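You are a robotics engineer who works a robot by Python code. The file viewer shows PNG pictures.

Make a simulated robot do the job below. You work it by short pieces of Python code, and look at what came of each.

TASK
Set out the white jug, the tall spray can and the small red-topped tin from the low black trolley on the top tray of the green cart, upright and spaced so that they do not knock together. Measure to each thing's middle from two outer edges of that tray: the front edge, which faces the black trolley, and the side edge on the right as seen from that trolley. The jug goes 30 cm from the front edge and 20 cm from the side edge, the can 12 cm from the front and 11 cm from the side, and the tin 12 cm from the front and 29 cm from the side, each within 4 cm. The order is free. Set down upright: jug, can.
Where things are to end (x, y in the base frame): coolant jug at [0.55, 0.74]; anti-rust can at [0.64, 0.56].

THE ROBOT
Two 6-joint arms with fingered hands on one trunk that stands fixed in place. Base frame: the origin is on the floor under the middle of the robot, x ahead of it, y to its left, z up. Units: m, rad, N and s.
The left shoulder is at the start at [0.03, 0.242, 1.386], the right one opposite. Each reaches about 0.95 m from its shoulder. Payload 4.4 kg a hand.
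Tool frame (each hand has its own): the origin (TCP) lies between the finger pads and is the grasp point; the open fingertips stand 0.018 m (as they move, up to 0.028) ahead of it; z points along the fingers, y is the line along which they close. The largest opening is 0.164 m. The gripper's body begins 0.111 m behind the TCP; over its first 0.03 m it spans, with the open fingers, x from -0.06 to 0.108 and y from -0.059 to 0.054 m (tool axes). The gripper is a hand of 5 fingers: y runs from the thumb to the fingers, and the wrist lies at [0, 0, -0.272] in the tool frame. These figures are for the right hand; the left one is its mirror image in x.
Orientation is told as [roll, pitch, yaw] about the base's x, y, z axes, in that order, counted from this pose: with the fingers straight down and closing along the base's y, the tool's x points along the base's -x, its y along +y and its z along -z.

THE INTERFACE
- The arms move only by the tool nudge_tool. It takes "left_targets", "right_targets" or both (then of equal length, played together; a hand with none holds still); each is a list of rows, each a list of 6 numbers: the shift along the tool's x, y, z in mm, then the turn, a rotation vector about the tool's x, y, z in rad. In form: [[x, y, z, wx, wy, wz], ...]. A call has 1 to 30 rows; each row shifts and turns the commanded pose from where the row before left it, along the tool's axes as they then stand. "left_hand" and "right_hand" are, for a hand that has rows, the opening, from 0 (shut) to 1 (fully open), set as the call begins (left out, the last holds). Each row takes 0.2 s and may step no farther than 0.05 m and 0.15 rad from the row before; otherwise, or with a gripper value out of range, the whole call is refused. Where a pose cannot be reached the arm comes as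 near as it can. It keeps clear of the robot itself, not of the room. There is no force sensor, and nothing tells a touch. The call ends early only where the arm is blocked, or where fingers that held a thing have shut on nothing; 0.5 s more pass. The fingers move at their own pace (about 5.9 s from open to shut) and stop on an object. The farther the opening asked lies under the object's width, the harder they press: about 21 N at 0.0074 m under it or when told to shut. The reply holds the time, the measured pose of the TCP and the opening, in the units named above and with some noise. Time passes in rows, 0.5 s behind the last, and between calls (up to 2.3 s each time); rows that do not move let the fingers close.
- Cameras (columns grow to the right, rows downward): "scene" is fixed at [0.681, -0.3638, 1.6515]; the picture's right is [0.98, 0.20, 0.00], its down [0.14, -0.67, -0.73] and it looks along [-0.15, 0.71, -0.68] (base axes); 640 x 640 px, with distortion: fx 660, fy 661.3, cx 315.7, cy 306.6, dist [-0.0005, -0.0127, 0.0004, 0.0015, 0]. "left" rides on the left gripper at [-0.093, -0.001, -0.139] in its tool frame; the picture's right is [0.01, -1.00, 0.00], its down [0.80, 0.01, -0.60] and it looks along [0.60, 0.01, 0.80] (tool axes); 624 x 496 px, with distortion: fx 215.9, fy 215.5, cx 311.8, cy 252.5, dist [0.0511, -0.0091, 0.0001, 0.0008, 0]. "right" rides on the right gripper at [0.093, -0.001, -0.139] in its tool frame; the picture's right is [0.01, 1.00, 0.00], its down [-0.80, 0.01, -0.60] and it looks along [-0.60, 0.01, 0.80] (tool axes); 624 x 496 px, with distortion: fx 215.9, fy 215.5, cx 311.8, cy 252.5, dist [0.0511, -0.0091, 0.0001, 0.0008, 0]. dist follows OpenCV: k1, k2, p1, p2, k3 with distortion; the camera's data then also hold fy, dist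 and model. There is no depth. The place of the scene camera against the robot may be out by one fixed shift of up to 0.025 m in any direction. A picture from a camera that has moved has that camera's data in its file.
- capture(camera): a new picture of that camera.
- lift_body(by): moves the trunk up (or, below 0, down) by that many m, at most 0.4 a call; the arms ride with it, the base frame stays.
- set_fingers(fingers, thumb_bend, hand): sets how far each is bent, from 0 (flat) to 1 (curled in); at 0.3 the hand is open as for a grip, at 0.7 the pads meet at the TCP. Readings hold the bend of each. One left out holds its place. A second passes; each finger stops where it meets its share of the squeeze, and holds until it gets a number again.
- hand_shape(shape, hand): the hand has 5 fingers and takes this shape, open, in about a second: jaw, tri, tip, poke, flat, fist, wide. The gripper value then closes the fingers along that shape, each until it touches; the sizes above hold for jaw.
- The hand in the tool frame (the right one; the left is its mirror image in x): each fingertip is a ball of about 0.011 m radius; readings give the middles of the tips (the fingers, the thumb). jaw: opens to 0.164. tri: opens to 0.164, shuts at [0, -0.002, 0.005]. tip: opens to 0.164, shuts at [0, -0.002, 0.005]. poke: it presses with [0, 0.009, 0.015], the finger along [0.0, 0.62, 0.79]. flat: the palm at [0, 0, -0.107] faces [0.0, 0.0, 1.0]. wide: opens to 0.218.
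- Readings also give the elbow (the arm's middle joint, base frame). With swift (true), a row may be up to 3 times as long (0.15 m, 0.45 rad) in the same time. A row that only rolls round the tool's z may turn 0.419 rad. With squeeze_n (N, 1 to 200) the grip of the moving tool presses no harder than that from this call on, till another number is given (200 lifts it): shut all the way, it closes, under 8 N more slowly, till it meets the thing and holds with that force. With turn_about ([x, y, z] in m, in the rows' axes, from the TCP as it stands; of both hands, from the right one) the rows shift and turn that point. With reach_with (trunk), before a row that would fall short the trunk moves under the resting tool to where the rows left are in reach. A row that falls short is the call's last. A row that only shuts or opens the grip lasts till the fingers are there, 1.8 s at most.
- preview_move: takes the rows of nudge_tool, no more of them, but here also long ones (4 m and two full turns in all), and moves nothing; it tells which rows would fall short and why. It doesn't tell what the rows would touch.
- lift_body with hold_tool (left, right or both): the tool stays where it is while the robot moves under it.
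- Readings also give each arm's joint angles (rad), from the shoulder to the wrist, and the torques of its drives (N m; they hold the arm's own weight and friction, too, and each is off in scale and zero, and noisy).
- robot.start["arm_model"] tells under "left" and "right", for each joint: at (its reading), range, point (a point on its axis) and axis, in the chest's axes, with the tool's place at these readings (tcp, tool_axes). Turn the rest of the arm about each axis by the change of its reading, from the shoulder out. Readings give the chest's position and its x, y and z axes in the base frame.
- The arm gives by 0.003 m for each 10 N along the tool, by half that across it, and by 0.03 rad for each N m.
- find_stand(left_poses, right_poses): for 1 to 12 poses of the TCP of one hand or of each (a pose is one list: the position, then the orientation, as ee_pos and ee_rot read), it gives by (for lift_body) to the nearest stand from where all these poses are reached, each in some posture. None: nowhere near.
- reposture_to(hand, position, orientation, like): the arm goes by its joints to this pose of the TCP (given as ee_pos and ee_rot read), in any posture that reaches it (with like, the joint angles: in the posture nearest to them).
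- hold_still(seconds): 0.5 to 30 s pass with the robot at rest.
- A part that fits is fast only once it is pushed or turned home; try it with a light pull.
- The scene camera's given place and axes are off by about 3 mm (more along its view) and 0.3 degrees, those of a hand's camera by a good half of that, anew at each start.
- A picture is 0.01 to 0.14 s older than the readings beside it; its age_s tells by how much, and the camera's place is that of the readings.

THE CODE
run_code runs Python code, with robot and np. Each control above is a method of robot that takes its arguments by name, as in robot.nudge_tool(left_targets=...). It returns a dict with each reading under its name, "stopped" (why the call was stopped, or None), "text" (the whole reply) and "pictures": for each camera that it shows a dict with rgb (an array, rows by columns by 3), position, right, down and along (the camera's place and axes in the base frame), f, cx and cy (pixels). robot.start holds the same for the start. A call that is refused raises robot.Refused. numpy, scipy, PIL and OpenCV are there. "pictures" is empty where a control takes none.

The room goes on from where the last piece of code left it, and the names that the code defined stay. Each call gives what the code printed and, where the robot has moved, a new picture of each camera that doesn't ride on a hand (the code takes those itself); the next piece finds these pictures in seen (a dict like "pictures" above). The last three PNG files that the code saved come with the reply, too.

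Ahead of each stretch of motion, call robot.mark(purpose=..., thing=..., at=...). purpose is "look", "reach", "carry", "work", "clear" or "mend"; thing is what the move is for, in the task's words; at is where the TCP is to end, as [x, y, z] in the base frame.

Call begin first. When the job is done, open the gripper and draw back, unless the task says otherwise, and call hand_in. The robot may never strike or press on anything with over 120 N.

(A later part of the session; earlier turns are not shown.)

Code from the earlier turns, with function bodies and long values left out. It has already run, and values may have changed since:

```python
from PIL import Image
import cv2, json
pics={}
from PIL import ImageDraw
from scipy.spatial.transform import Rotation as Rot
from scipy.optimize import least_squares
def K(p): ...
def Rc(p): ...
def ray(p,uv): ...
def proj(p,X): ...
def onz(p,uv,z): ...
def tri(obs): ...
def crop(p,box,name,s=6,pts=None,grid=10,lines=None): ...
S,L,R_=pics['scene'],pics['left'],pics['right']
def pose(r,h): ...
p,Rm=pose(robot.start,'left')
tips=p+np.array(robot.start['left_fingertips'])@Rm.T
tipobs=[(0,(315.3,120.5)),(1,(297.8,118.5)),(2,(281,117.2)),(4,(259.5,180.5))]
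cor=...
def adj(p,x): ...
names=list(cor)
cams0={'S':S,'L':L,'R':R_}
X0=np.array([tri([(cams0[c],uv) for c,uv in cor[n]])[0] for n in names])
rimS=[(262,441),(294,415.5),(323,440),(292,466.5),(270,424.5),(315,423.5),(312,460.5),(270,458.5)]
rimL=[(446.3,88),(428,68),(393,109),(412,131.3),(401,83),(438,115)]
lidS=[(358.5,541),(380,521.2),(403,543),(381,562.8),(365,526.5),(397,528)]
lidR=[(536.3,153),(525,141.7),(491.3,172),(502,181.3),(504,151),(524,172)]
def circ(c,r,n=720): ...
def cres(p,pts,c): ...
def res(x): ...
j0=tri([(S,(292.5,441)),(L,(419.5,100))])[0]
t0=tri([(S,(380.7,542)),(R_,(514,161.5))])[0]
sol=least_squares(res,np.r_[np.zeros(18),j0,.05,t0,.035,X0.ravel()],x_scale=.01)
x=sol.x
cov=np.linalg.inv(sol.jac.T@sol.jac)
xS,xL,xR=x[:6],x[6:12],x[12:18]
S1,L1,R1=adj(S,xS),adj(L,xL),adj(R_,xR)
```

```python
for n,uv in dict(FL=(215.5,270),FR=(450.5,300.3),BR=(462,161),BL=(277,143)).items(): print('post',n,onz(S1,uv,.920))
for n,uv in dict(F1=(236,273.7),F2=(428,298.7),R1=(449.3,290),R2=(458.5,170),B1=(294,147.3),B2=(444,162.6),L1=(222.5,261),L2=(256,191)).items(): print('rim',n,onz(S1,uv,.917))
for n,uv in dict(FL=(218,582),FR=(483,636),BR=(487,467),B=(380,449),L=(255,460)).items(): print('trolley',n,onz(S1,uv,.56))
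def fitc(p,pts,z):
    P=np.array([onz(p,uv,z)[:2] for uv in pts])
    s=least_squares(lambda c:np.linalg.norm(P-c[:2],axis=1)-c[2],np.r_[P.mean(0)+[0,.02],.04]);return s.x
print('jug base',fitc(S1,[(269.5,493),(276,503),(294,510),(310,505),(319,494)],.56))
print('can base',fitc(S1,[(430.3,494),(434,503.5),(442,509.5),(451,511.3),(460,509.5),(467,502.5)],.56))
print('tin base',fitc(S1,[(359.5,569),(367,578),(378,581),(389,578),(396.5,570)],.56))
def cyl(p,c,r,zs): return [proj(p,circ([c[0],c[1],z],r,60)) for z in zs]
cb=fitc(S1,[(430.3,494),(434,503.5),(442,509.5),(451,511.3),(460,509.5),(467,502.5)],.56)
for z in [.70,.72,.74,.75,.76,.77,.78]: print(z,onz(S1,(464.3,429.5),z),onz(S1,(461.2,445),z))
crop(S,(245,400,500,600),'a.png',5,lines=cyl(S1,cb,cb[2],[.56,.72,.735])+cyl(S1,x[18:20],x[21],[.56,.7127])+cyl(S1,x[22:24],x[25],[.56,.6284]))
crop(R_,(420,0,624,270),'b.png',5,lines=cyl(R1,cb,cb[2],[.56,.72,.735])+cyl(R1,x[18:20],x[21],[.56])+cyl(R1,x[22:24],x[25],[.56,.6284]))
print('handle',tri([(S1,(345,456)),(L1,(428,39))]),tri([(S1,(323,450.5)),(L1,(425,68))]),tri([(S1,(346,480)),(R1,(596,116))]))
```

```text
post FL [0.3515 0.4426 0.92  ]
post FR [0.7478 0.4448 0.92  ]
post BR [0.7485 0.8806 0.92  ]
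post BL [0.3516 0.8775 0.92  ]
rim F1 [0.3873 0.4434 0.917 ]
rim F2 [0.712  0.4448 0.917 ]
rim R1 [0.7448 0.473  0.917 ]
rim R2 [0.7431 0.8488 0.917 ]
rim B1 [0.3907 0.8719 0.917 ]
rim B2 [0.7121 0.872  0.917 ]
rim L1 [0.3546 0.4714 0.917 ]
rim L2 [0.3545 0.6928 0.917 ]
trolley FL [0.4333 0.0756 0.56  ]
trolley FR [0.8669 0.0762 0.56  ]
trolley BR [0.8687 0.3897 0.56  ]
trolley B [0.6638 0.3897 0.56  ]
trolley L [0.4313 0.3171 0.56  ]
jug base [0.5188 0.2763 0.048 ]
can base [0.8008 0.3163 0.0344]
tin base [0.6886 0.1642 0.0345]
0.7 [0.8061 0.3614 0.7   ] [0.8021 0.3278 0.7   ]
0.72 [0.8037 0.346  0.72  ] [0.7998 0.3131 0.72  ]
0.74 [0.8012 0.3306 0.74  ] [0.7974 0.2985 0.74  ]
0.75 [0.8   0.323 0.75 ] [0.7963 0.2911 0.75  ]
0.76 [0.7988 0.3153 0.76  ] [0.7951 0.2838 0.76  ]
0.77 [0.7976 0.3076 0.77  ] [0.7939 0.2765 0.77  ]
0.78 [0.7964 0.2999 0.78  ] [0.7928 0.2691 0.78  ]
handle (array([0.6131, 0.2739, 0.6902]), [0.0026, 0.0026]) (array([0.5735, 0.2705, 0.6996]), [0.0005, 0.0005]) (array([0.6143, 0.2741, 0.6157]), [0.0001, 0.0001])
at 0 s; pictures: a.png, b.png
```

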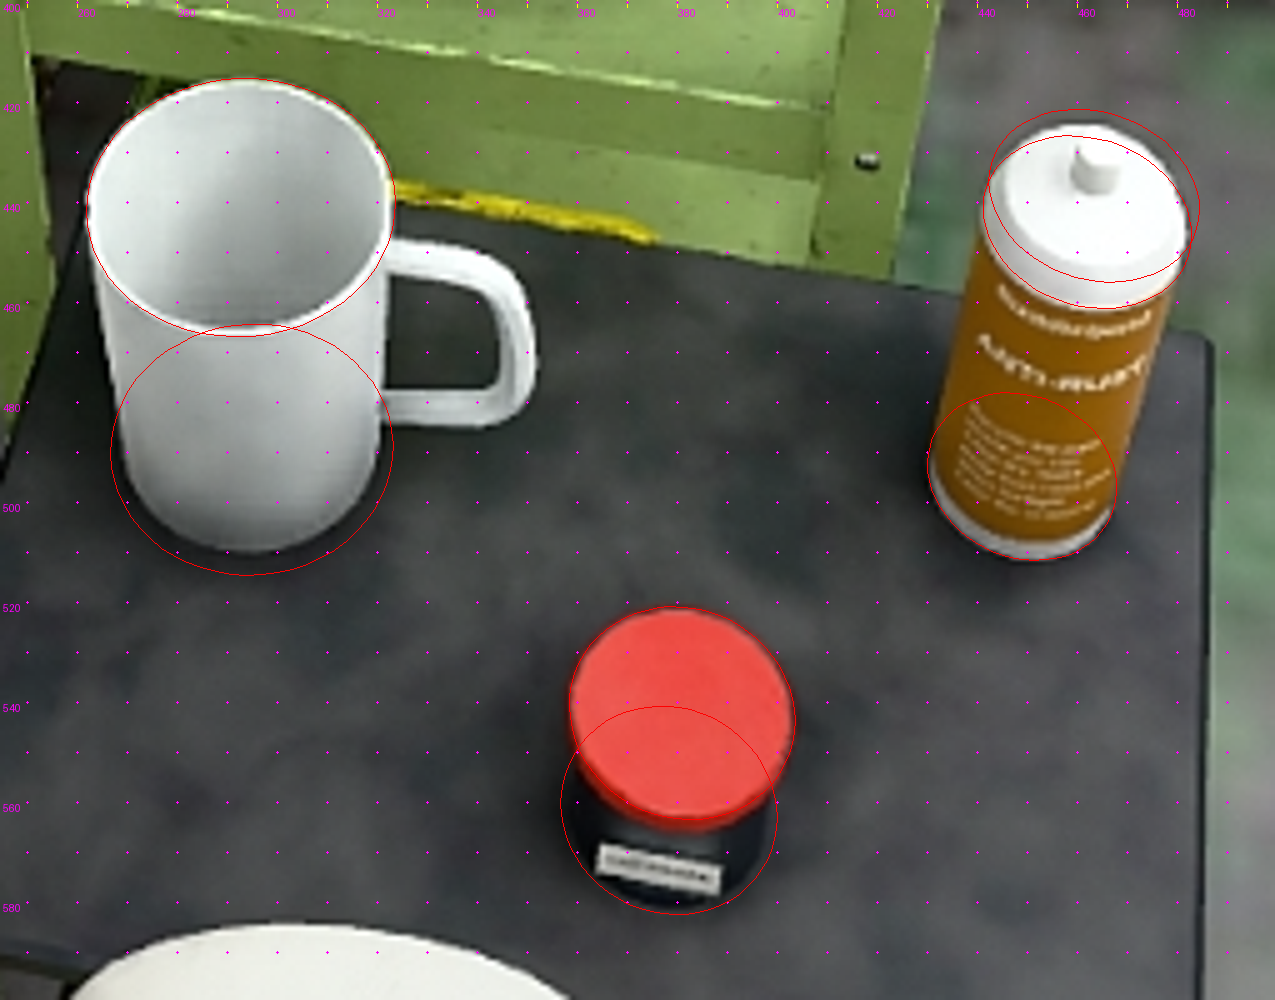

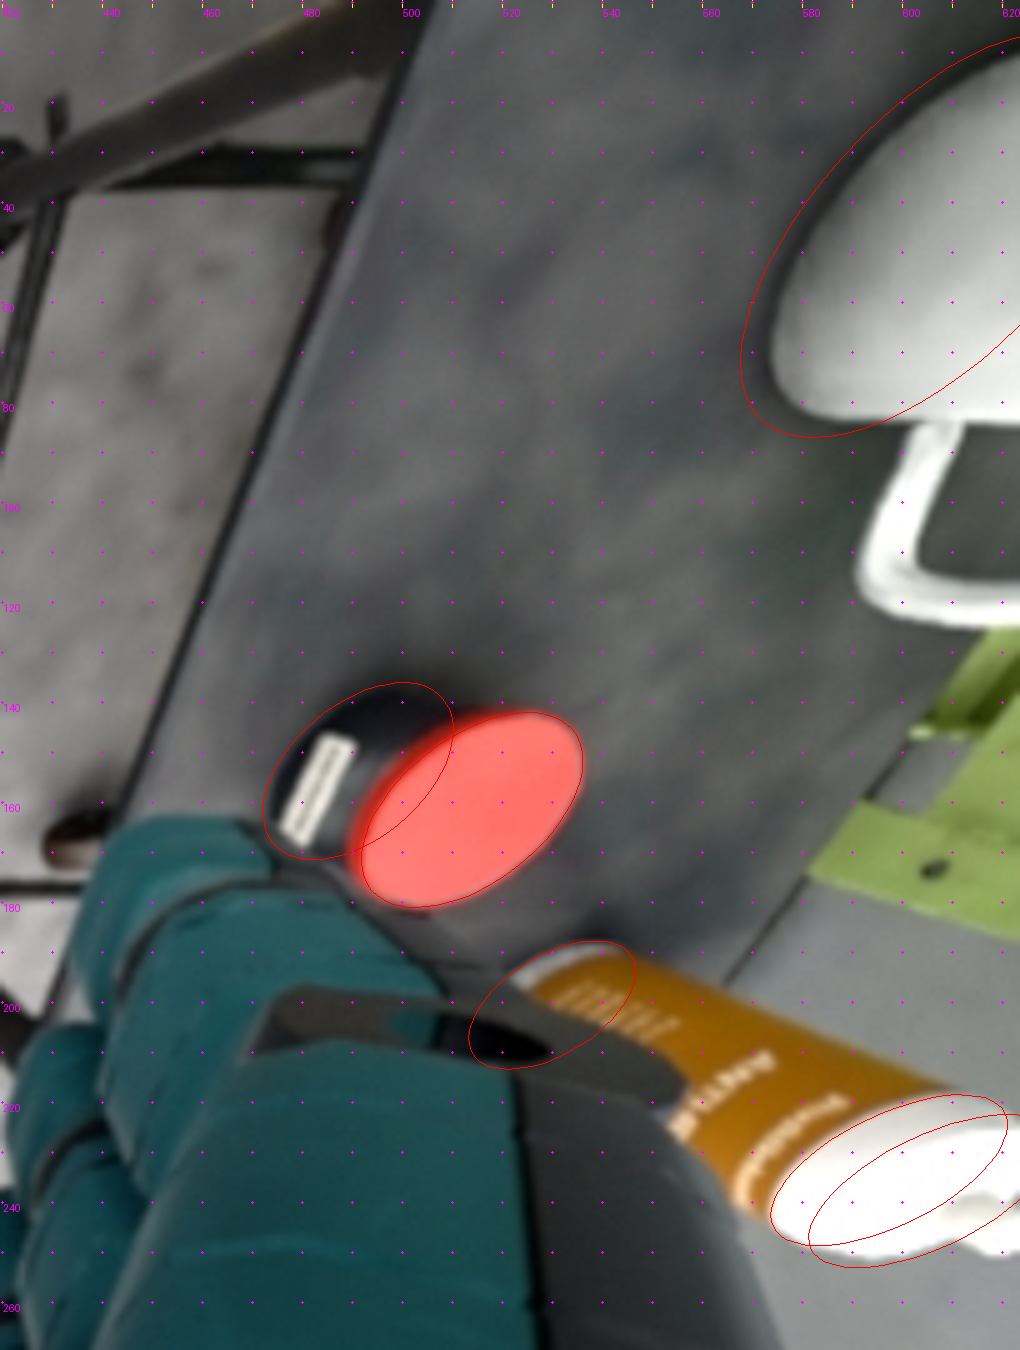

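```python
AM=robot.start['arm_model']['left']
q_at=np.array(AM['at']);PT=np.array(AM['point']);AX=np.array(AM['axis']);RG=np.array(AM['range'])
TA=np.array(AM['tool_axes']).T
u,_,vt=np.linalg.svd(TA);TA=u@vt
idx=[0,1,3,4,5,6]
def rodr(a,t):
    a=a/np.linalg.norm(a);Kx=np.array([[0,-a[2],a[1]],[a[2],0,-a[0]],[-a[1],a[0],0]]);return np.eye(3)+np.sin(t)*Kx+(1-np.cos(t))*Kx@Kx
def fk(q,ch):
    M=ch[1].copy();t=ch[0].copy();pts=[];axs=[]
    for i in range(7):
        pts.append(M@PT[i]+t);axs.append(M@AX[i])
        if i==2: continue
        Q=rodr(AX[i],q[i]-q_at[i]); t=t+M@(PT[i]-Q@PT[i]);M=M@Q
    return M@np.array(AM['tcp'])+t,M@TA,np.array(pts),np.array(axs)
def chest(r): return np.array(r['chest position'],float),np.array(r['chest axes'],float).T
def ik(p,Rm,q0,ch,it=60):
    q=np.array(q0,float)
    for k in range(it):
        P,M,pts,axs=fk(q,ch)
        e=np.r_[p-P,.3*Rot.from_matrix(Rm@M.T).as_rotvec()]
        if np.linalg.norm(e)<1e-4:break
        J=np.array([np.r_[np.cross(axs[i],P-pts[i]),.3*axs[i]] for i in idx]).T
        dq=J.T@np.linalg.solve(J@J.T+1e-4*np.eye(6),e)
        dq*=min(1,.3/np.abs(dq).max())
        q[idx]+=dq;q=np.clip(q,RG[:,0],RG[:,1])
    return q,np.linalg.norm(e)
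def ori(tilt,yaw,roll=0): # tilt from straight down towards 'ahead', degrees
    return Rot.from_euler('xyz',[roll,-tilt,yaw],degrees=True).as_matrix()@np.diag([-1,1,-1.])
def eul(Rm): return Rot.from_matrix(Rm@np.diag([-1,1,-1.])).as_euler('xyz')
ch0=chest(robot.start);q0=np.array(robot.start['left_joint angles'])
print(fk(q0,ch0)[:3])
def P6(p,t,y): return [float(v) for v in list(p)+list(eul(ori(t,y)))]
for t in [0,15,30,45,60,75,90]:
    out=[]
    for n,p,y in [('jug',(.52,.273,.66),0),('jugT',(.55,.74,.98),40),('can',(.8,.316,.67),5),('canT',(.64,.56,.99),25),('tin',(.69,.164,.6),0),('tinT',(.46,.56,.925),30)]:
        r=robot.find_stand(left_poses=[P6(p,t,y)])
        out.append((n,r.get('by')))
    print(t,out)
print(r)
```

```text
(array([0.4451, 0.4994, 1.143 ]), array([[-0.9999,  0.0001,  0.0194],
       [-0.    ,  1.    , -0.0046],
       [-0.0194, -0.0046, -0.9998]]), array([[0.0197, 0.1701, 1.383 ],
       [0.0283, 0.2415, 1.3848],
       [0.0551, 0.3383, 1.3506],
       [0.1459, 0.5604, 1.2825],
       [0.2484, 0.5598, 1.3196],
       [0.4398, 0.5007, 1.415 ],
       [0.4409, 0.5005, 1.3599]]))
0 [('jug', -0.2), ('jugT', None), ('can', None), ('canT', None), ('tin', -0.4), ('tinT', -0.1)]
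15 [('jug', -0.2), ('jugT', -0.2), ('can', -0.5), ('canT', -0.1), ('tin', -0.4), ('tinT', 0.0)]
30 [('jug', -0.1), ('jugT', -0.2), ('can', -0.6), ('canT', -0.2), ('tin', -0.4), ('tinT', 0.0)]
45 [('jug', -0.1), ('jugT', -0.1), ('can', -0.4), ('canT', 0.0), ('tin', -0.3), ('tinT', 0.0)]
60 [('jug', -0.1), ('jugT', -0.1), ('can', -0.4), ('canT', 0.0), ('tin', -0.3), ('tinT', 0.0)]
75 [('jug', -0.2), ('jugT', -0.1), ('can', -0.4), ('canT', 0.0), ('tin', -0.3), ('tinT', 0.0)]
code6:37: UserWarning: Gimbal lock detected. Setting third angle to zero since it is not possible to uniquely determine all angles.
  r=robot.find_stand(left_poses=[P6(p,t,y)])
90 [('jug', -0.3), ('jugT', -0.1), ('can', -0.5), ('canT', -0.1), ('tin', -0.3), ('tinT', 0.0)]
{'stopped': None, 'text': 'by: 0.0', 'by': 0.0, 'pictures': {}}
at 0 s; pictures: scene
```

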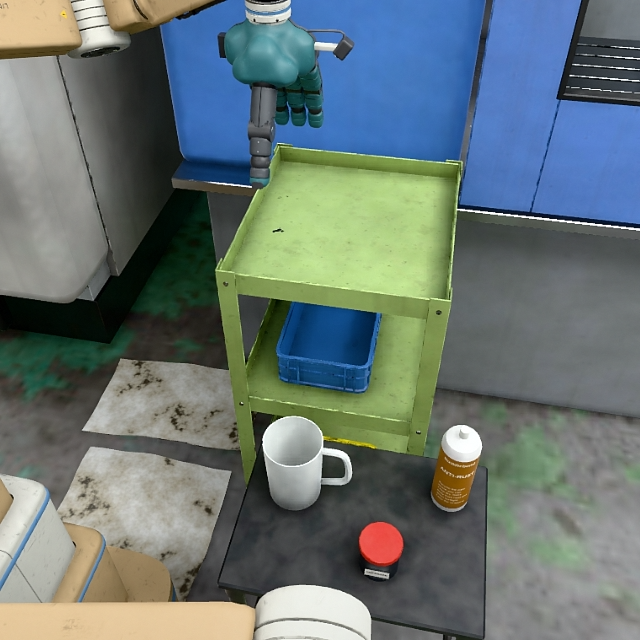

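```python
rng=np.random.default_rng(0)
def allik(p,Rm,ch,n=14):
    sols=[]
    for k in range(n):
        s=q0 if k==0 else rng.uniform(RG[:,0],RG[:,1])
        q,e=ik(np.array(p),Rm,s,ch,50)
        if e<1e-3 and not any(np.abs(q-z).max()<.05 for z in sols):sols.append(q)
    return sols
def chd(by): return (ch0[0]+[0,0,by],ch0[1])
import time;t_=time.time()
for by in [-.3,-.4]:
  for t in [30,60,75]:
    print('by',by,'tilt',t)
    for n,p,y in [('jug',(.52,.273,.66),0),('jugT',(.55,.74,.98),40),('can',(.8,.316,.67),5),('canT',(.64,.56,.99),25),('tin',(.69,.164,.6),0),('tinT',(.46,.56,.925),30)]:
        for q in allik(p,ori(t,y),chd(by),8):
            pts=fk(q,chd(by))[2]
            print('   ',n,q[idx].round(2),'elb',pts[3].round(2),'wr',pts[5].round(2))
print(time.time()-t_)
```

```text
by -0.3 tilt 30
    jugT [ 0.67  1.33  1.2  -2.21  1.63 -1.15] elb [0.17 0.57 1.06] wr [0.45 0.65 1.22]
    jugT [ 0.67  1.33  1.2   0.93 -1.63  1.99] elb [0.17 0.57 1.06] wr [0.45 0.65 1.22]
    can [ 0.92  0.31  0.72  0.25 -1.12  1.68] elb [0.34 0.3  0.91] wr [0.66 0.3  0.91]
    canT [ 0.88  1.01  1.38 -2.42  1.84 -1.16] elb [0.26 0.5  1.02] wr [0.52 0.5  1.23]
    canT [ 0.88  1.01  1.38  0.72 -1.84  1.98] elb [0.26 0.5  1.02] wr [0.52 0.5  1.23]
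    tin [ 0.55 -0.01  1.27 -0.06 -1.27  1.74] elb [0.23 0.22 0.8 ] wr [0.55 0.16 0.84]
by -0.3 tilt 60
    jug [-0.24  0.05  2.09  0.11 -0.81  1.51] elb [-0.04  0.26  0.73] wr [0.28 0.27 0.8 ]
    jugT [-0.13  1.8   1.7  -2.35  0.82 -0.3 ] elb [0.04 0.59 1.16] wr [0.37 0.59 1.12]
    jugT [-0.13  1.8   1.7   0.79 -0.82  2.84] elb [0.04 0.59 1.16] wr [0.37 0.59 1.12]
    can [ 0.54  0.24  1.14  0.04 -0.63  1.81] elb [0.24 0.31 0.8 ] wr [0.57 0.3  0.81]
    canT [ 0.42  1.17  1.86 -2.57  1.32 -0.79] elb [0.15 0.56 0.98] wr [0.43 0.46 1.13]
    canT [ 0.42  1.17  1.86  0.57 -1.32  2.35] elb [0.15 0.56 0.98] wr [0.43 0.46 1.13]
    tin [ 0.23 -0.12  1.41 -0.24 -0.59  1.73] elb [0.13 0.2  0.75] wr [0.45 0.16 0.74]
by -0.3 tilt 75
    jug [-0.33  0.01  1.96 -2.85  0.34 -1.85] elb [-0.07  0.24  0.74] wr [0.26 0.27 0.73]
    can [ 0.46  0.2   1.07 -0.29 -0.24  2.1 ] elb [0.21 0.3  0.79] wr [0.54 0.29 0.74]
    can [ 0.46  0.2   1.07  2.85  0.24 -1.04] elb [0.21 0.3  0.79] wr [0.54 0.29 0.74]
    canT [ 0.25  1.13  1.96  0.24 -1.09  2.53] elb [0.11 0.56 0.95] wr [0.4  0.45 1.06]
    tin [ 0.17 -0.12  1.28 -0.67 -0.16  2.14] elb [0.11 0.2  0.74] wr [0.43 0.16 0.67]
    tin [ 0.17 -0.12  1.28  2.47  0.16 -1.  ] elb [0.11 0.2  0.74] wr [0.43 0.16 0.67]
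by -0.4 tilt 30
    jug [ 0.29  0.32  2.18 -2.85  1.91 -1.31] elb [0.16 0.35 0.67] wr [0.38 0.27 0.9 ]
    jugT [ 1.01  1.3   1.03 -2.39  1.82 -1.3 ] elb [0.22 0.55 1.01] wr [0.45 0.65 1.22]
    jugT [ 1.01  1.3   1.03  0.75 -1.82  1.84] elb [0.22 0.55 1.01] wr [0.45 0.65 1.22]
    jugT [-0.75  2.55  0.86  2.71 -1.    1.7 ] elb [0.18 0.46 1.2 ] wr [0.45 0.65 1.22]
    can [ 0.97  0.36  0.92 -2.86  1.37 -1.43] elb [0.35 0.31 0.83] wr [0.66 0.3  0.91]
    canT [ 1.15  1.01  1.22 -2.5   1.98 -1.27] elb [0.3  0.48 0.98] wr [0.52 0.5  1.23]
    canT [ 1.15  1.01  1.22  0.64 -1.98  1.87] elb [0.3  0.48 0.98] wr [0.52 0.5  1.23]
    tin [ 0.63  0.02  1.46 -0.02 -1.54  1.75] elb [0.26 0.22 0.71] wr [0.55 0.16 0.84]
by -0.4 tilt 60
    jug [-0.13  0.13  2.32  0.09 -1.14  1.64] elb [0.   0.29 0.63] wr [0.28 0.27 0.8 ]
    can [ 0.58  0.3   1.37  0.09 -0.9   1.82] elb [0.25 0.32 0.72] wr [0.57 0.3  0.81]
    canT [ 0.65  1.24  1.8  -2.44  1.46 -0.87] elb [0.18 0.56 0.93] wr [0.43 0.46 1.13]
    canT [ 0.65  1.24  1.8   0.7  -1.46  2.27] elb [0.18 0.56 0.93] wr [0.43 0.46 1.13]
    tin [ 0.27 -0.13  1.67 -0.2  -0.88  1.65] elb [0.14 0.19 0.65] wr [0.45 0.16 0.74]
by -0.4 tilt 75
    jug [-0.29  0.04  2.24  0.14 -0.65  1.49] elb [-0.06  0.25  0.64] wr [0.26 0.27 0.73]
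    can [ 0.47  0.25  1.36 -0.08 -0.53  1.91] elb [0.21 0.31 0.69] wr [0.54 0.29 0.74]
    canT [ 0.42  1.3   1.95 -2.68  1.19 -0.64] elb [0.13 0.57 0.92] wr [0.4  0.45 1.06]
    canT [ 0.42  1.3   1.95  0.46 -1.19  2.5 ] elb [0.13 0.57 0.92] wr [0.4  0.45 1.06]
    canT [-0.43  2.54  1.89  0.3  -0.61 -2.32] elb [0.13 0.45 1.24] wr [0.4  0.45 1.06]
    tin [ 0.15 -0.16  1.61 -0.25 -0.44  1.66] elb [0.1  0.18 0.64] wr [0.43 0.16 0.67]
3.497525453567505
at 0 s; pictures: none, as the robot has not moved
```

```python
RGs=RG.copy()
def ikfree(p,Rm,ch):
    global RG
    RG=RGs.copy();RG[4]=[-6,6];RG[6]=[-6,6];RG[5]=[0.02,2.6]
    q,e=ik(np.array(p),Rm,np.array([.4,.5,0,1.6,-2.6,1.2,-1.2]),ch,80)
    RG=RGs.copy();return q,e
for n,p,ts in [('jug',(.52,.273,.66),[15,25,55,65,75]),('can',(.8,.316,.67),[50,60,70]),('tin',(.69,.164,.6),[10,20,30])]:
  for by in [-.2,-.3,-.4]:
    for t in ts:
        s=''
        for y in [-30,-15,0,15,30,45]:
            q,e=ikfree(p,ori(t,y),chd(by))
            s+=f' |{y}: '+(' '.join('%.2f'%v for v in q[[1,3,4,5]]) if e<1e-3 else 'x')
        print(n,by,t,s)
for n,p,ts in [('jugT',(.55,.74,.98),[15,25,55,65,75]),('canT',(.64,.56,.99),[50,60,70]),('tinT',(.46,.56,.925),[10,20,30])]:
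  for by in [-.2,-.3,-.4]:
    for t in ts:
        s=''
        for y in [0,15,30,45,60,75]:
            q,e=ikfree(p,ori(t,y),chd(by))
            s+=f' |{y}: '+(' '.join('%.2f'%v for v in q[[1,3,4,5]]) if e<1e-3 else 'x')
        print(n,by,t,s)
```

```text
1.30 |15: -0.20 2.31 -3.46 1.29 |30: x |45: x
jug -0.4 65  |-30: 0.72 2.11 -2.11 0.72 |-15: 0.47 2.25 -2.63 0.85 |0: 0.10 2.31 -3.05 0.98 |15: -0.30 2.28 -3.46 0.93 |30: x |45: x
jug -0.4 75  |-30: 0.65 2.04 -1.86 0.52 |-15: 0.40 2.18 -2.54 0.56 |0: 0.04 2.24 -3.00 0.65 |15: -0.35 2.22 -3.41 0.58 |30: x |45: x
can -0.2 50  |-30: x |-15: 0.33 0.51 -2.20 0.53 |0: 0.25 0.70 -2.84 0.50 |15: 0.17 0.68 -3.38 0.57 |30: 0.11 0.40 -3.79 0.65 |45: x
can -0.2 60  |-30: x |-15: 0.33 0.49 -1.73 0.40 |0: 0.23 0.71 -2.79 0.27 |15: 0.14 0.69 -3.74 0.39 |30: 0.07 0.35 -4.23 0.57 |45: x
can -0.2 70  |-30: x |-15: x |0: 0.22 0.58 -0.57 0.06 |15: 0.12 0.55 -4.68 0.29 |30: x |45: x
can -0.3 50  |-30: 0.46 0.71 -2.07 0.89 |-15: 0.39 0.98 -2.46 0.82 |0: 0.30 1.09 -2.88 0.83 |15: 0.21 1.07 -3.26 0.90 |30: 0.13 0.94 -3.56 0.99 |45: 0.08 0.61 -3.77 1.07
can -0.3 60  |-30: 0.46 0.72 -1.81 0.77 |-15: 0.39 1.01 -2.31 0.62 |0: 0.28 1.13 -2.91 0.61 |15: 0.17 1.12 -3.43 0.70 |30: 0.08 0.97 -3.81 0.85 |45: 0.03 0.60 -4.04 1.00
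can -0.3 70  |-30: 0.46 0.62 -1.42 0.71 |-15: 0.37 0.97 -1.96 0.42 |0: 0.26 1.10 -2.94 0.35 |15: 0.14 1.08 -3.73 0.49 |30: 0.04 0.92 -4.15 0.71 |45: -0.00 0.45 -4.37 0.94
can -0.4 50  |-30: 0.53 0.98 -2.16 1.07 |-15: 0.46 1.19 -2.50 1.04 |0: 0.36 1.29 -2.85 1.08 |15: 0.26 1.28 -3.19 1.16 |30: 0.16 1.16 -3.47 1.23 |45: 0.11 0.92 -3.68 1.31
can -0.4 60  |-30: 0.54 1.03 -1.98 0.91 |-15: 0.46 1.26 -2.43 0.83 |0: 0.34 1.36 -2.90 0.88 |15: 0.21 1.35 -3.32 0.97 |30: 0.11 1.22 -3.67 1.08 |45: 0.05 0.96 -3.90 1.21
can -0.4 70  |-30: 0.53 1.01 -1.73 0.76 |-15: 0.44 1.26 -2.30 0.61 |0: 0.31 1.37 -2.95 0.63 |15: 0.17 1.36 -3.49 0.75 |30: 0.06 1.22 -3.90 0.90 |45: 0.00 0.93 -4.16 1.10
tin -0.2 10  |-30: x |-15: x |0: x |15: x |30: x |45: x
tin -0.2 20  |-30: 0.10 0.64 -2.83 1.06 |-15: 0.06 0.71 -2.98 1.06 |0: 0.02 0.72 -3.12 1.07 |15: -0.01 0.65 -3.24 1.08 |30: -0.03 0.48 -3.33 1.06 |45: x
tin -0.2 30  |-30: 0.11 0.86 -2.74 0.97 |-15: 0.05 0.94 -2.97 0.95 |0: -0.01 0.94 -3.21 0.96 |15: -0.07 0.87 -3.42 0.99 |30: -0.10 0.71 -3.58 1.03 |45: -0.11 0.23 -3.65 0.97
tin -0.3 10  |-30: 0.11 0.76 -2.90 1.45 |-15: 0.09 0.80 -2.96 1.46 |0: 0.07 0.80 -3.03 1.46 |15: 0.05 0.77 -3.08 1.46 |30: 0.04 0.71 -3.12 1.46 |45: 0.03 0.61 -3.15 1.45
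tin -0.3 20  |-30: 0.12 1.04 -2.85 1.40 |-15: 0.08 1.08 -2.98 1.40 |0: 0.03 1.09 -3.11 1.40 |15: -0.01 1.04 -3.23 1.42 |30: -0.03 0.96 -3.33 1.44 |45: -0.05 0.81 -3.38 1.45
tin -0.3 30  |-30: 0.13 1.20 -2.77 1.27 |-15: 0.06 1.26 -2.98 1.26 |0: -0.01 1.27 -3.20 1.27 |15: -0.07 1.21 -3.39 1.30 |30: -0.11 1.10 -3.54 1.34 |45: -0.13 0.91 -3.62 1.39
tin -0.4 10  |-30: 0.15 1.00 -2.87 1.72 |-15: 0.12 1.02 -2.93 1.72 |0: 0.10 1.02 -2.99 1.73 |15: 0.08 1.00 -3.05 1.73 |30: 0.07 0.96 -3.10 1.74 |45: 0.06 0.89 -3.13 1.74
tin -0.4 20  |-30: 0.16 1.23 -2.81 1.64 |-15: 0.11 1.27 -2.94 1.65 |0: 0.06 1.28 -3.08 1.66 |15: 0.02 1.24 -3.20 1.68 |30: -0.01 1.17 -3.30 1.70 |45: -0.03 1.05 -3.36 1.72
tin -0.4 30  |-30: 0.18 1.40 -2.74 1.52 |-15: 0.10 1.45 -2.95 1.52 |0: 0.02 1.46 -3.17 1.54 |15: -0.05 1.41 -3.36 1.56 |30: -0.10 1.31 -3.51 1.59 |45: -0.12 1.15 -3.60 1.64
jugT -0.2 15  |0: 1.17 0.57 -2.27 1.67 |15: 1.17 0.71 -2.27 1.67 |30: 1.16 0.79 -2.33 1.68 |45: 1.14 0.81 -2.42 1.71 |60: 1.10 0.79 -2.52 1.74 |75: 1.06 0.71 -2.65 1.76
jugT -0.2 25  |0: 1.28 0.87 -1.92 1.50 |15: 1.29 1.02 -1.99 1.47 |30: 1.27 1.11 -2.13 1.50 |45: 1.22 1.14 -2.29 1.58 |60: 1.15 1.11 -2.47 1.67 |75: 1.07 1.02 -2.66 1.75
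jugT -0.2 55  |0: 1.55 1.25 -1.01 0.60 |15: 1.64 1.47 -1.65 0.40 |30: 1.56 1.61 -2.28 0.68 |45: 1.36 1.66 -2.57 1.09 |60: 1.15 1.61 -2.84 1.43 |75: 0.97 1.48 -3.11 1.64
jugT -0.2 65  |0: 1.53 1.28 -0.56 0.41 |15: 1.63 1.52 -2.22 0.13 |30: 1.54 1.67 -2.72 0.57 |45: 1.32 1.73 -2.85 1.02 |60: 1.08 1.68 -3.08 1.36 |75: 0.89 1.53 -3.34 1.58
jugT -0.2 75  |0: 1.45 1.27 -0.06 0.37 |15: 1.52 1.53 -3.82 0.14 |30: 1.43 1.69 -3.18 0.55 |45: 1.22 1.75 -3.17 0.96 |60: 0.99 1.69 -3.35 1.28 |75: 0.81 1.53 -3.59 1.48
jugT -0.3 15  |0: 1.18 0.21 -2.60 1.70 |15: 1.19 0.54 -2.47 1.79 |30: 1.18 0.64 -2.50 1.81 |45: 1.16 0.67 -2.57 1.83 |60: 1.12 0.64 -2.68 1.84 |75: 1.08 0.54 -2.82 1.83
jugT -0.3 25  |0: 1.31 0.76 -2.05 1.69 |15: 1.33 0.94 -2.08 1.66 |30: 1.31 1.03 -2.19 1.69 |45: 1.25 1.06 -2.35 1.75 |60: 1.18 1.03 -2.54 1.82 |75: 1.11 0.94 -2.74 1.88
jugT -0.3 55  |0: 1.87 1.23 -0.54 0.58 |15: x |30: x |45: 1.58 1.66 -2.34 1.14 |60: 1.29 1.62 -2.69 1.55 |75: 1.07 1.49 -3.03 1.77
jugT -0.3 65  |0: x |15: x |30: x |45: 1.62 1.76 -2.59 1.02 |60: 1.26 1.72 -2.89 1.47 |75: 1.01 1.57 -3.23 1.71
jugT -0.3 75  |0: x |15: x |30: x |45: 1.55 1.82 -2.91 1.01 |60: 1.19 1.77 -3.13 1.41 |75: 0.95 1.61 -3.45 1.62
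jugT -0.4 15  |0: x |15: x |30: x |45: x |60: x |75: x
jugT -0.4 25  |0: 1.27 0.41 -2.46 1.80 |15: 1.29 0.70 -2.37 1.83 |30: 1.27 0.82 -2.44 1.85 |45: 1.22 0.86 -2.58 1.89 |60: 1.16 0.82 -2.76 1.92 |75: 1.09 0.70 -2.97 1.92
jugT -0.4 55  |0: x |15: x |30: x |45: 1.64 1.58 -2.21 1.28 |60: 1.33 1.55 -2.65 1.67 |75: 1.11 1.41 -3.05 1.86
jugT -0.4 65  |0: x |15: x |30: x |45: x |60: 1.36 1.68 -2.76 1.57 |75: 1.09 1.53 -3.18 1.80
jugT -0.4 75  |0: x |15: x |30: x |45: x |60: 1.35 1.76 -2.95 1.49 |75: 1.05 1.61 -3.35 1.71
canT -0.2 50  |0: 1.23 1.61 -2.00 0.99 |15: 1.13 1.72 -2.36 1.17 |30: 0.96 1.76 -2.68 1.43 |45: 0.79 1.71 -2.99 1.65 |60: 0.64 1.58 -3.27 1.78 |75: 0.54 1.38 -3.49 1.86
canT -0.2 60  |0: 1.27 1.68 -2.05 0.70 |15: 1.14 1.81 -2.52 0.96 |30: 0.94 1.85 -2.86 1.28 |45: 0.72 1.79 -3.19 1.52 |60: 0.56 1.65 -3.49 1.67 |75: 0.46 1.42 -3.71 1.77
canT -0.2 70  |0: 1.24 1.71 -2.20 0.44 |15: 1.10 1.85 -2.77 0.77 |30: 0.87 1.89 -3.08 1.13 |45: 0.65 1.83 -3.41 1.37 |60: 0.48 1.67 -3.71 1.52 |75: 0.39 1.42 -3.93 1.65
canT -0.3 50  |0: 1.36 1.59 -1.88 1.13 |15: 1.25 1.71 -2.22 1.31 |30: 1.07 1.74 -2.55 1.58 |45: 0.88 1.70 -2.89 1.80 |60: 0.72 1.57 -3.22 1.92 |75: 0.61 1.37 -3.47 1.98
canT -0.3 60  |0: 1.47 1.69 -1.88 0.77 |15: 1.33 1.82 -2.33 1.06 |30: 1.09 1.87 -2.69 1.43 |45: 0.84 1.81 -3.06 1.69 |60: 0.65 1.67 -3.41 1.82 |75: 0.54 1.44 -3.68 1.89
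canT -0.3 70  |0: 1.51 1.75 -2.06 0.46 |15: 1.34 1.90 -2.56 0.86 |30: 1.06 1.94 -2.88 1.29 |45: 0.78 1.88 -3.25 1.56 |60: 0.58 1.73 -3.61 1.69 |75: 0.47 1.48 -3.88 1.77
canT -0.4 50  |0: 1.37 1.50 -1.86 1.35 |15: 1.27 1.61 -2.17 1.51 |30: 1.11 1.65 -2.51 1.74 |45: 0.92 1.60 -2.87 1.92 |60: 0.76 1.48 -3.22 2.02 |75: 0.65 1.27 -3.50 2.05
canT -0.4 60  |0: 1.54 1.63 -1.76 0.95 |15: 1.40 1.76 -2.18 1.22 |30: 1.16 1.80 -2.57 1.58 |45: 0.91 1.75 -2.98 1.82 |60: 0.72 1.61 -3.37 1.93 |75: 0.59 1.38 -3.67 1.97
canT -0.4 70  |0: 1.73 1.72 -1.77 0.49 |15: 1.51 1.86 -2.33 0.94 |30: 1.19 1.91 -2.71 1.41 |45: 0.89 1.86 -3.13 1.70 |60: 0.67 1.70 -3.53 1.81 |75: 0.53 1.46 -3.85 1.85
tinT -0.2 10  |0: 1.36 1.67 -1.78 1.64 |15: 1.34 1.70 -1.84 1.67 |30: 1.31 1.72 -1.91 1.73 |45: 1.26 1.72 -1.98 1.81 |60: 1.20 1.70 -2.05 1.90 |75: 1.15 1.68 -2.11 1.98
tinT -0.2 20  |0: 1.66 1.80 -1.58 1.13 |15: 1.59 1.86 -1.74 1.24 |30: 1.47 1.89 -1.91 1.44 |45: 1.33 1.89 -2.06 1.66 |60: 1.20 1.87 -2.19 1.86 |75: 1.09 1.81 -2.32 2.02
tinT -0.2 30  |0: x |15: x |30: 1.69 2.03 -2.00 1.10 |45: 1.38 2.04 -2.21 1.55 |60: 1.16 2.00 -2.41 1.87 |75: 0.99 1.92 -2.60 2.09
tinT -0.3 10  |0: 1.48 1.63 -1.65 1.78 |15: 1.46 1.66 -1.71 1.81 |30: 1.42 1.68 -1.78 1.88 |45: 1.36 1.68 -1.85 1.96 |60: 1.30 1.67 -1.93 2.05 |75: 1.24 1.64 -2.01 2.14
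tinT -0.3 20  |0: x |15: x |30: 1.71 1.85 -1.65 1.46 |45: 1.50 1.86 -1.86 1.75 |60: 1.34 1.84 -2.02 1.98 |75: 1.21 1.79 -2.18 2.17
tinT -0.3 30  |0: x |15: x |30: x |45: 1.69 2.02 -1.90 1.50 |60: 1.34 1.99 -2.17 1.96 |75: 1.13 1.91 -2.41 2.23
tinT -0.4 10  |0: 1.44 1.52 -1.69 2.06 |15: 1.42 1.55 -1.74 2.09 |30: 1.39 1.56 -1.81 2.14 |45: 1.34 1.56 -1.89 2.21 |60: 1.29 1.55 -1.97 2.28 |75: 1.24 1.52 -2.06 2.35
tinT -0.4 20  |0: x |15: 1.86 1.71 -1.40 1.50 |30: 1.64 1.75 -1.64 1.78 |45: 1.48 1.76 -1.83 2.01 |60: 1.34 1.73 -2.01 2.21 |75: 1.22 1.68 -2.19 2.36
tinT -0.4 30  |0: x |15: x |30: x |45: 1.70 1.93 -1.78 1.72 |60: 1.37 1.90 -2.10 2.15 |75: 1.17 1.82 -2.39 2.39
at 0 s; pictures: none, as the robot has not moved
```

```python
from scipy.interpolate import PchipInterpolator
def dense(W,n=400):
    # W rows: x,y,z,tilt,yaw ; corners are rounded
    W=np.array(W,float);sc=np.array([1,1,1,np.pi/180*.33,np.pi/180*.33])
    s=np.r_[0,np.cumsum(np.linalg.norm(np.diff(W,axis=0)*sc,axis=1))]
    return PchipInterpolator(s,W)(np.linspace(0,s[-1],n))
def timed(W,vmax=.042,a0=.012,a1=.008):
    D=dense(W);Rs=Rot.from_matrix([ori(d[3],d[4]) for d in D])
    ds=np.maximum(np.linalg.norm(np.diff(D[:,:3],axis=0),axis=1),(Rs[:-1].inv()*Rs[1:]).magnitude()*.36)+1e-9
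    s=np.r_[0,np.cumsum(ds)];sm=(s[1:]+s[:-1])/2
    v=np.minimum(vmax,np.minimum(np.sqrt(2*a0*sm),np.sqrt(2*a1*(s[-1]-sm))))
    t=np.r_[0,np.cumsum(ds/v)];n=int(np.ceil(t[-1]))
    ts=np.linspace(0,t[-1],n+1)[1:]
    return np.array([np.interp(ts,t,D[:,k]) for k in range(5)]).T
def sdbox(P,lo,hi):
    d=np.maximum(np.array(lo)-P,P-np.array(hi));return np.linalg.norm(np.maximum(d,0),axis=1)+np.minimum(d.max(1),0)
def sdcyl(P,c,r,z0,z1):
    d=np.c_[np.linalg.norm(P[:,:2]-c,axis=1)-r,np.maximum(z0-P[:,2],P[:,2]-z1)];return np.linalg.norm(np.maximum(d,0),axis=1)+np.minimum(d.max(1),0)
boxes={'cart':((.35,.44,0),(.75,.88,.882)),'rimF':((.35,.44,.8),(.75,.448,.92)),'rimL':((.35,.44,.8),(.358,.88,.92)),'rimR':((.742,.44,.8),(.75,.88,.92)),'rimB':((.35,.87,.8),(.75,.88,.92)),'trolley':((.43,.075,0),(.87,.39,.56))}
objs={'jug':((.52,.273),.053,.56,.713),'can':((.80,.316),.035,.56,.76),'tin':((.69,.164),.037,.56,.629)}
def spheres(q,ch,w=.164):
    P,M,pts,_=fk(q,ch);C=[];Rr=[]
    for a,b,r in [(pts[1],pts[3],.06),(pts[3],pts[4],.06),(pts[4],pts[5],.055),(pts[5],P-M[:,2]*.17,.045)]:
        for f in np.linspace(0,1,8):C.append(a+(b-a)*f);Rr.append(r)
    loc=[((x_,y_,-.135),.035) for x_ in(-.03,.03) for y_ in(-.025,.025)]+[((-.1,0,-.145),.022)]
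    yt=w/2+.012;ym=(yt+.093)/2-.008
    for x_ in(-.043,-.014,.014,.043): loc+=[((x_,yt,.01),.013),((x_,ym,-.025),.015),((x_,ym,-.055),.016),((x_,.05,-.09),.018)]
    loc+=[((0,-yt-.003,.006),.015),((0,-ym-.003,-.025),.016),((0,-ym,-.055),.018),((0,-.05,-.09),.02)]
    for l,r in loc:C.append(P+M@np.array(l));Rr.append(r)
    return np.array(C),np.array(Rr)
def check(T,q,ch,w=.164,skip=(),held=None,verbose=True,ob=None):
    ob=ob or objs;out=[]
    for d in T:
        qn,e=ik(d[:3],ori(d[3],d[4]),q,ch);dq=np.abs(qn-q).max();q=qn
        C,Rr=spheres(q,ch,w)
        cl={k:(sdbox(C,*b)-Rr).min() for k,b in boxes.items()}
        cl.update({k:(sdcyl(C,*o)-Rr).min() for k,o in ob.items() if k not in skip})
        hs=''
        if held:
            H=np.vstack([circ([d[0],d[1],d[2]-held[1]+h],held[0],24) for h in np.linspace(0,held[2],6)])
            hc={k:sdbox(H,*b).min() for k,b in boxes.items() if k!='trolley'};hc.update({k:sdcyl(H,*o).min() for k,o in ob.items() if k not in skip})
            k2=min(hc,key=hc.get);hs=f' load:{k2} {hc[k2]:.3f}'
        k=min(cl,key=cl.get);mg=np.minimum(q-RG[:,0],RG[:,1]-q)[idx].min()
        out.append((e,mg,dq,cl[k]))
        if verbose:print(d[:3].round(3),d[3:].round(0),q[idx].round(2),f'e{e:.3f} mg{mg:.2f} dq{dq:.2f} {k} {cl[k]:.3f}'+hs)
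    return q,np.array(out)
for by in [-.12,-.16,-.2]:
  for t in [15,20]:
    for p in [(.52,.273,.68),(.52,.273,.85),(.53,.29,1.0),(.54,.36,1.08),(.55,.5,1.08),(.55,.74,1.08),(.55,.74,1.0)]:
        s=''
        for y in [-30,-15,0,15,30]:
            q,e=ikfree(p,ori(t,y),chd(by))
            s+=f' |{y}: '+(' '.join('%.2f'%v for v in q[[1,3,4,5]]) if e<1e-3 else 'x')
        print(by,t,p,s)
```

```text
-0.12 15 (0.52, 0.273, 0.68)  |-30: 0.22 1.48 -2.79 1.46 |-15: 0.18 1.51 -2.90 1.45 |0: 0.14 1.53 -3.01 1.46 |15: 0.09 1.52 -3.13 1.47 |30: 0.06 1.50 -3.22 1.50
-0.12 15 (0.52, 0.273, 0.85)  |-30: 0.36 1.84 -2.63 1.88 |-15: 0.31 1.87 -2.75 1.90 |0: 0.25 1.88 -2.89 1.93 |15: 0.19 1.88 -3.02 1.96 |30: 0.13 1.86 -3.14 1.99
-0.12 15 (0.53, 0.29, 1.0)  |-30: 0.59 1.90 -2.30 2.11 |-15: 0.54 1.94 -2.42 2.16 |0: 0.48 1.96 -2.56 2.21 |15: 0.41 1.96 -2.71 2.27 |30: 0.35 1.94 -2.86 2.32
-0.12 15 (0.54, 0.36, 1.08)  |-30: 0.87 1.78 -2.02 2.08 |-15: 0.84 1.82 -2.11 2.12 |0: 0.79 1.85 -2.21 2.18 |15: 0.72 1.86 -2.34 2.25 |30: 0.66 1.85 -2.47 2.33
-0.12 15 (0.55, 0.5, 1.08)  |-30: 1.11 1.46 -1.92 1.91 |-15: 1.11 1.53 -1.97 1.90 |0: 1.09 1.58 -2.04 1.92 |15: 1.05 1.61 -2.14 1.97 |30: 1.00 1.62 -2.24 2.05
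-0.12 15 (0.55, 0.74, 1.08)  |-30: x |-15: x |0: 1.18 0.54 -2.31 1.69 |15: 1.18 0.70 -2.30 1.70 |30: 1.17 0.77 -2.35 1.71
-0.12 15 (0.55, 0.74, 1.0)  |-30: x |-15: 1.11 0.17 -2.36 1.51 |0: 1.13 0.59 -2.22 1.57 |15: 1.14 0.73 -2.24 1.57 |30: 1.12 0.80 -2.30 1.58
-0.12 20 (0.52, 0.273, 0.68)  |-30: 0.24 1.52 -2.73 1.37 |-15: 0.19 1.57 -2.88 1.36 |0: 0.12 1.59 -3.03 1.37 |15: 0.06 1.58 -3.18 1.39 |30: 0.01 1.55 -3.31 1.42
-0.12 20 (0.52, 0.273, 0.85)  |-30: 0.40 1.89 -2.57 1.78 |-15: 0.32 1.93 -2.73 1.81 |0: 0.24 1.95 -2.91 1.85 |15: 0.15 1.95 -3.10 1.89 |30: 0.07 1.91 -3.26 1.92
-0.12 20 (0.53, 0.29, 1.0)  |-30: 0.65 1.96 -2.24 2.00 |-15: 0.58 2.01 -2.39 2.06 |0: 0.49 2.04 -2.57 2.15 |15: 0.39 2.04 -2.78 2.23 |30: 0.30 2.01 -2.99 2.29
-0.12 20 (0.54, 0.36, 1.08)  |-30: 0.94 1.83 -1.95 1.94 |-15: 0.90 1.90 -2.06 1.99 |0: 0.83 1.94 -2.20 2.09 |15: 0.74 1.95 -2.36 2.20 |30: 0.65 1.94 -2.55 2.31
-0.12 20 (0.55, 0.5, 1.08)  |-30: 1.18 1.51 -1.81 1.77 |-15: 1.19 1.60 -1.87 1.75 |0: 1.16 1.67 -1.98 1.78 |15: 1.11 1.71 -2.10 1.87 |30: 1.03 1.72 -2.25 1.98
-0.12 20 (0.55, 0.74, 1.08)  |-30: x |-15: 1.21 0.45 -2.19 1.66 |0: 1.24 0.73 -2.10 1.64 |15: 1.24 0.88 -2.13 1.62 |30: 1.23 0.96 -2.22 1.64
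-0.12 20 (0.55, 0.74, 1.0)  |-30: x |-15: 1.16 0.49 -2.10 1.54 |0: 1.18 0.75 -2.05 1.50 |15: 1.19 0.90 -2.11 1.49 |30: 1.17 0.98 -2.21 1.51
-0.16 15 (0.52, 0.273, 0.68)  |-30: 0.25 1.59 -2.77 1.57 |-15: 0.20 1.62 -2.88 1.56 |0: 0.15 1.63 -3.00 1.57 |15: 0.11 1.63 -3.11 1.59 |30: 0.07 1.61 -3.21 1.62
-0.16 15 (0.52, 0.273, 0.85)  |-30: 0.41 1.88 -2.56 1.97 |-15: 0.35 1.92 -2.69 1.99 |0: 0.29 1.93 -2.83 2.03 |15: 0.22 1.93 -2.97 2.06 |30: 0.17 1.91 -3.10 2.10
-0.16 15 (0.53, 0.29, 1.0)  |-30: 0.64 1.90 -2.22 2.16 |-15: 0.59 1.94 -2.33 2.21 |0: 0.53 1.96 -2.47 2.28 |15: 0.46 1.96 -2.62 2.34 |30: 0.39 1.94 -2.78 2.40
-0.16 15 (0.54, 0.36, 1.08)  |-30: 0.89 1.75 -1.97 2.14 |-15: 0.86 1.80 -2.06 2.17 |0: 0.82 1.83 -2.16 2.23 |15: 0.76 1.84 -2.28 2.31 |30: 0.69 1.83 -2.42 2.38
-0.16 15 (0.55, 0.5, 1.08)  |-30: 1.13 1.43 -1.91 1.98 |-15: 1.13 1.50 -1.95 1.97 |0: 1.11 1.55 -2.02 1.99 |15: 1.07 1.59 -2.11 2.04 |30: 1.02 1.59 -2.22 2.11
-0.16 15 (0.55, 0.74, 1.08)  |-30: x |-15: x |0: 1.19 0.46 -2.40 1.73 |15: 1.19 0.64 -2.36 1.75 |30: 1.18 0.72 -2.41 1.77
-0.16 15 (0.55, 0.74, 1.0)  |-30: x |-15: 1.14 0.17 -2.41 1.56 |0: 1.16 0.58 -2.25 1.64 |15: 1.16 0.72 -2.26 1.64 |30: 1.15 0.80 -2.31 1.65
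-0.16 20 (0.52, 0.273, 0.68)  |-30: 0.27 1.63 -2.71 1.48 |-15: 0.21 1.67 -2.86 1.47 |0: 0.14 1.69 -3.02 1.48 |15: 0.07 1.69 -3.17 1.51 |30: 0.02 1.66 -3.31 1.54
-0.16 20 (0.52, 0.273, 0.85)  |-30: 0.45 1.94 -2.50 1.86 |-15: 0.37 1.98 -2.67 1.90 |0: 0.28 2.00 -2.86 1.95 |15: 0.19 2.00 -3.05 2.00 |30: 0.11 1.97 -3.23 2.03
-0.16 20 (0.53, 0.29, 1.0)  |-30: 0.70 1.96 -2.15 2.04 |-15: 0.63 2.02 -2.30 2.12 |0: 0.54 2.04 -2.48 2.21 |15: 0.44 2.04 -2.69 2.31 |30: 0.35 2.01 -2.91 2.38
-0.16 20 (0.54, 0.36, 1.08)  |-30: 0.97 1.81 -1.89 2.00 |-15: 0.93 1.87 -2.00 2.05 |0: 0.86 1.91 -2.13 2.14 |15: 0.78 1.93 -2.30 2.25 |30: 0.68 1.91 -2.48 2.37
-0.16 20 (0.55, 0.5, 1.08)  |-30: 1.20 1.48 -1.79 1.84 |-15: 1.21 1.57 -1.85 1.82 |0: 1.19 1.64 -1.95 1.85 |15: 1.13 1.68 -2.07 1.94 |30: 1.05 1.69 -2.22 2.04
-0.16 20 (0.55, 0.74, 1.08)  |-30: x |-15: 1.21 0.33 -2.32 1.69 |0: 1.25 0.68 -2.17 1.70 |15: 1.26 0.84 -2.18 1.69 |30: 1.24 0.92 -2.26 1.71
-0.16 20 (0.55, 0.74, 1.0)  |-30: x |-15: 1.19 0.49 -2.13 1.60 |0: 1.21 0.75 -2.07 1.57 |15: 1.22 0.90 -2.11 1.56 |30: 1.20 0.98 -2.21 1.57
-0.2 15 (0.52, 0.273, 0.68)  |-30: 0.28 1.68 -2.74 1.67 |-15: 0.23 1.71 -2.85 1.67 |0: 0.18 1.73 -2.97 1.69 |15: 0.12 1.72 -3.09 1.71 |30: 0.08 1.70 -3.20 1.73
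-0.2 15 (0.52, 0.273, 0.85)  |-30: 0.46 1.92 -2.48 2.04 |-15: 0.40 1.95 -2.61 2.08 |0: 0.34 1.97 -2.76 2.12 |15: 0.27 1.97 -2.91 2.16 |30: 0.21 1.94 -3.05 2.20
-0.2 15 (0.53, 0.29, 1.0)  |-30: 0.68 1.89 -2.14 2.21 |-15: 0.63 1.93 -2.25 2.27 |0: 0.57 1.95 -2.38 2.33 |15: 0.50 1.94 -2.53 2.40 |30: 0.43 1.92 -2.69 2.47
-0.2 15 (0.54, 0.36, 1.08)  |-30: 0.91 1.71 -1.94 2.20 |-15: 0.88 1.76 -2.02 2.23 |0: 0.84 1.79 -2.12 2.29 |15: 0.78 1.80 -2.24 2.36 |30: 0.71 1.79 -2.37 2.44
-0.2 15 (0.55, 0.5, 1.08)  |-30: 1.13 1.39 -1.91 2.05 |-15: 1.13 1.46 -1.95 2.04 |0: 1.12 1.51 -2.02 2.06 |15: 1.08 1.55 -2.11 2.11 |30: 1.03 1.55 -2.22 2.18
-0.2 15 (0.55, 0.74, 1.08)  |-30: x |-15: x |0: 1.18 0.21 -2.60 1.70 |15: 1.19 0.54 -2.47 1.79 |30: 1.18 0.64 -2.50 1.81
-0.2 15 (0.55, 0.74, 1.0)  |-30: x |-15: x |0: 1.18 0.54 -2.31 1.69 |15: 1.18 0.70 -2.30 1.70 |30: 1.17 0.77 -2.35 1.71
-0.2 20 (0.52, 0.273, 0.68)  |-30: 0.30 1.72 -2.68 1.58 |-15: 0.24 1.77 -2.83 1.58 |0: 0.16 1.79 -3.00 1.60 |15: 0.09 1.78 -3.16 1.62 |30: 0.03 1.75 -3.30 1.66
-0.2 20 (0.52, 0.273, 0.85)  |-30: 0.50 1.98 -2.43 1.93 |-15: 0.43 2.02 -2.59 1.99 |0: 0.33 2.04 -2.79 2.05 |15: 0.23 2.04 -2.99 2.11 |30: 0.15 2.01 -3.19 2.15
-0.2 20 (0.53, 0.29, 1.0)  |-30: 0.74 1.95 -2.07 2.09 |-15: 0.68 2.00 -2.21 2.17 |0: 0.59 2.03 -2.39 2.27 |15: 0.49 2.03 -2.60 2.37 |30: 0.39 2.00 -2.83 2.45
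-0.2 20 (0.54, 0.36, 1.08)  |-30: 0.99 1.77 -1.85 2.06 |-15: 0.95 1.84 -1.96 2.11 |0: 0.89 1.88 -2.09 2.20 |15: 0.80 1.89 -2.25 2.31 |30: 0.71 1.87 -2.43 2.42
-0.2 20 (0.55, 0.5, 1.08)  |-30: 1.21 1.44 -1.79 1.92 |-15: 1.22 1.53 -1.84 1.90 |0: 1.20 1.60 -1.94 1.93 |15: 1.14 1.64 -2.06 2.01 |30: 1.07 1.66 -2.21 2.11
-0.2 20 (0.55, 0.74, 1.08)  |-30: x |-15: x |0: 1.25 0.59 -2.27 1.76 |15: 1.26 0.77 -2.25 1.76 |30: 1.24 0.86 -2.32 1.77
-0.2 20 (0.55, 0.74, 1.0)  |-30: x |-15: 1.21 0.45 -2.19 1.66 |0: 1.24 0.73 -2.10 1.64 |15: 1.24 0.88 -2.13 1.62 |30: 1.23 0.96 -2.22 1.64
at 0 s; pictures: none, as the robot has not moved
```

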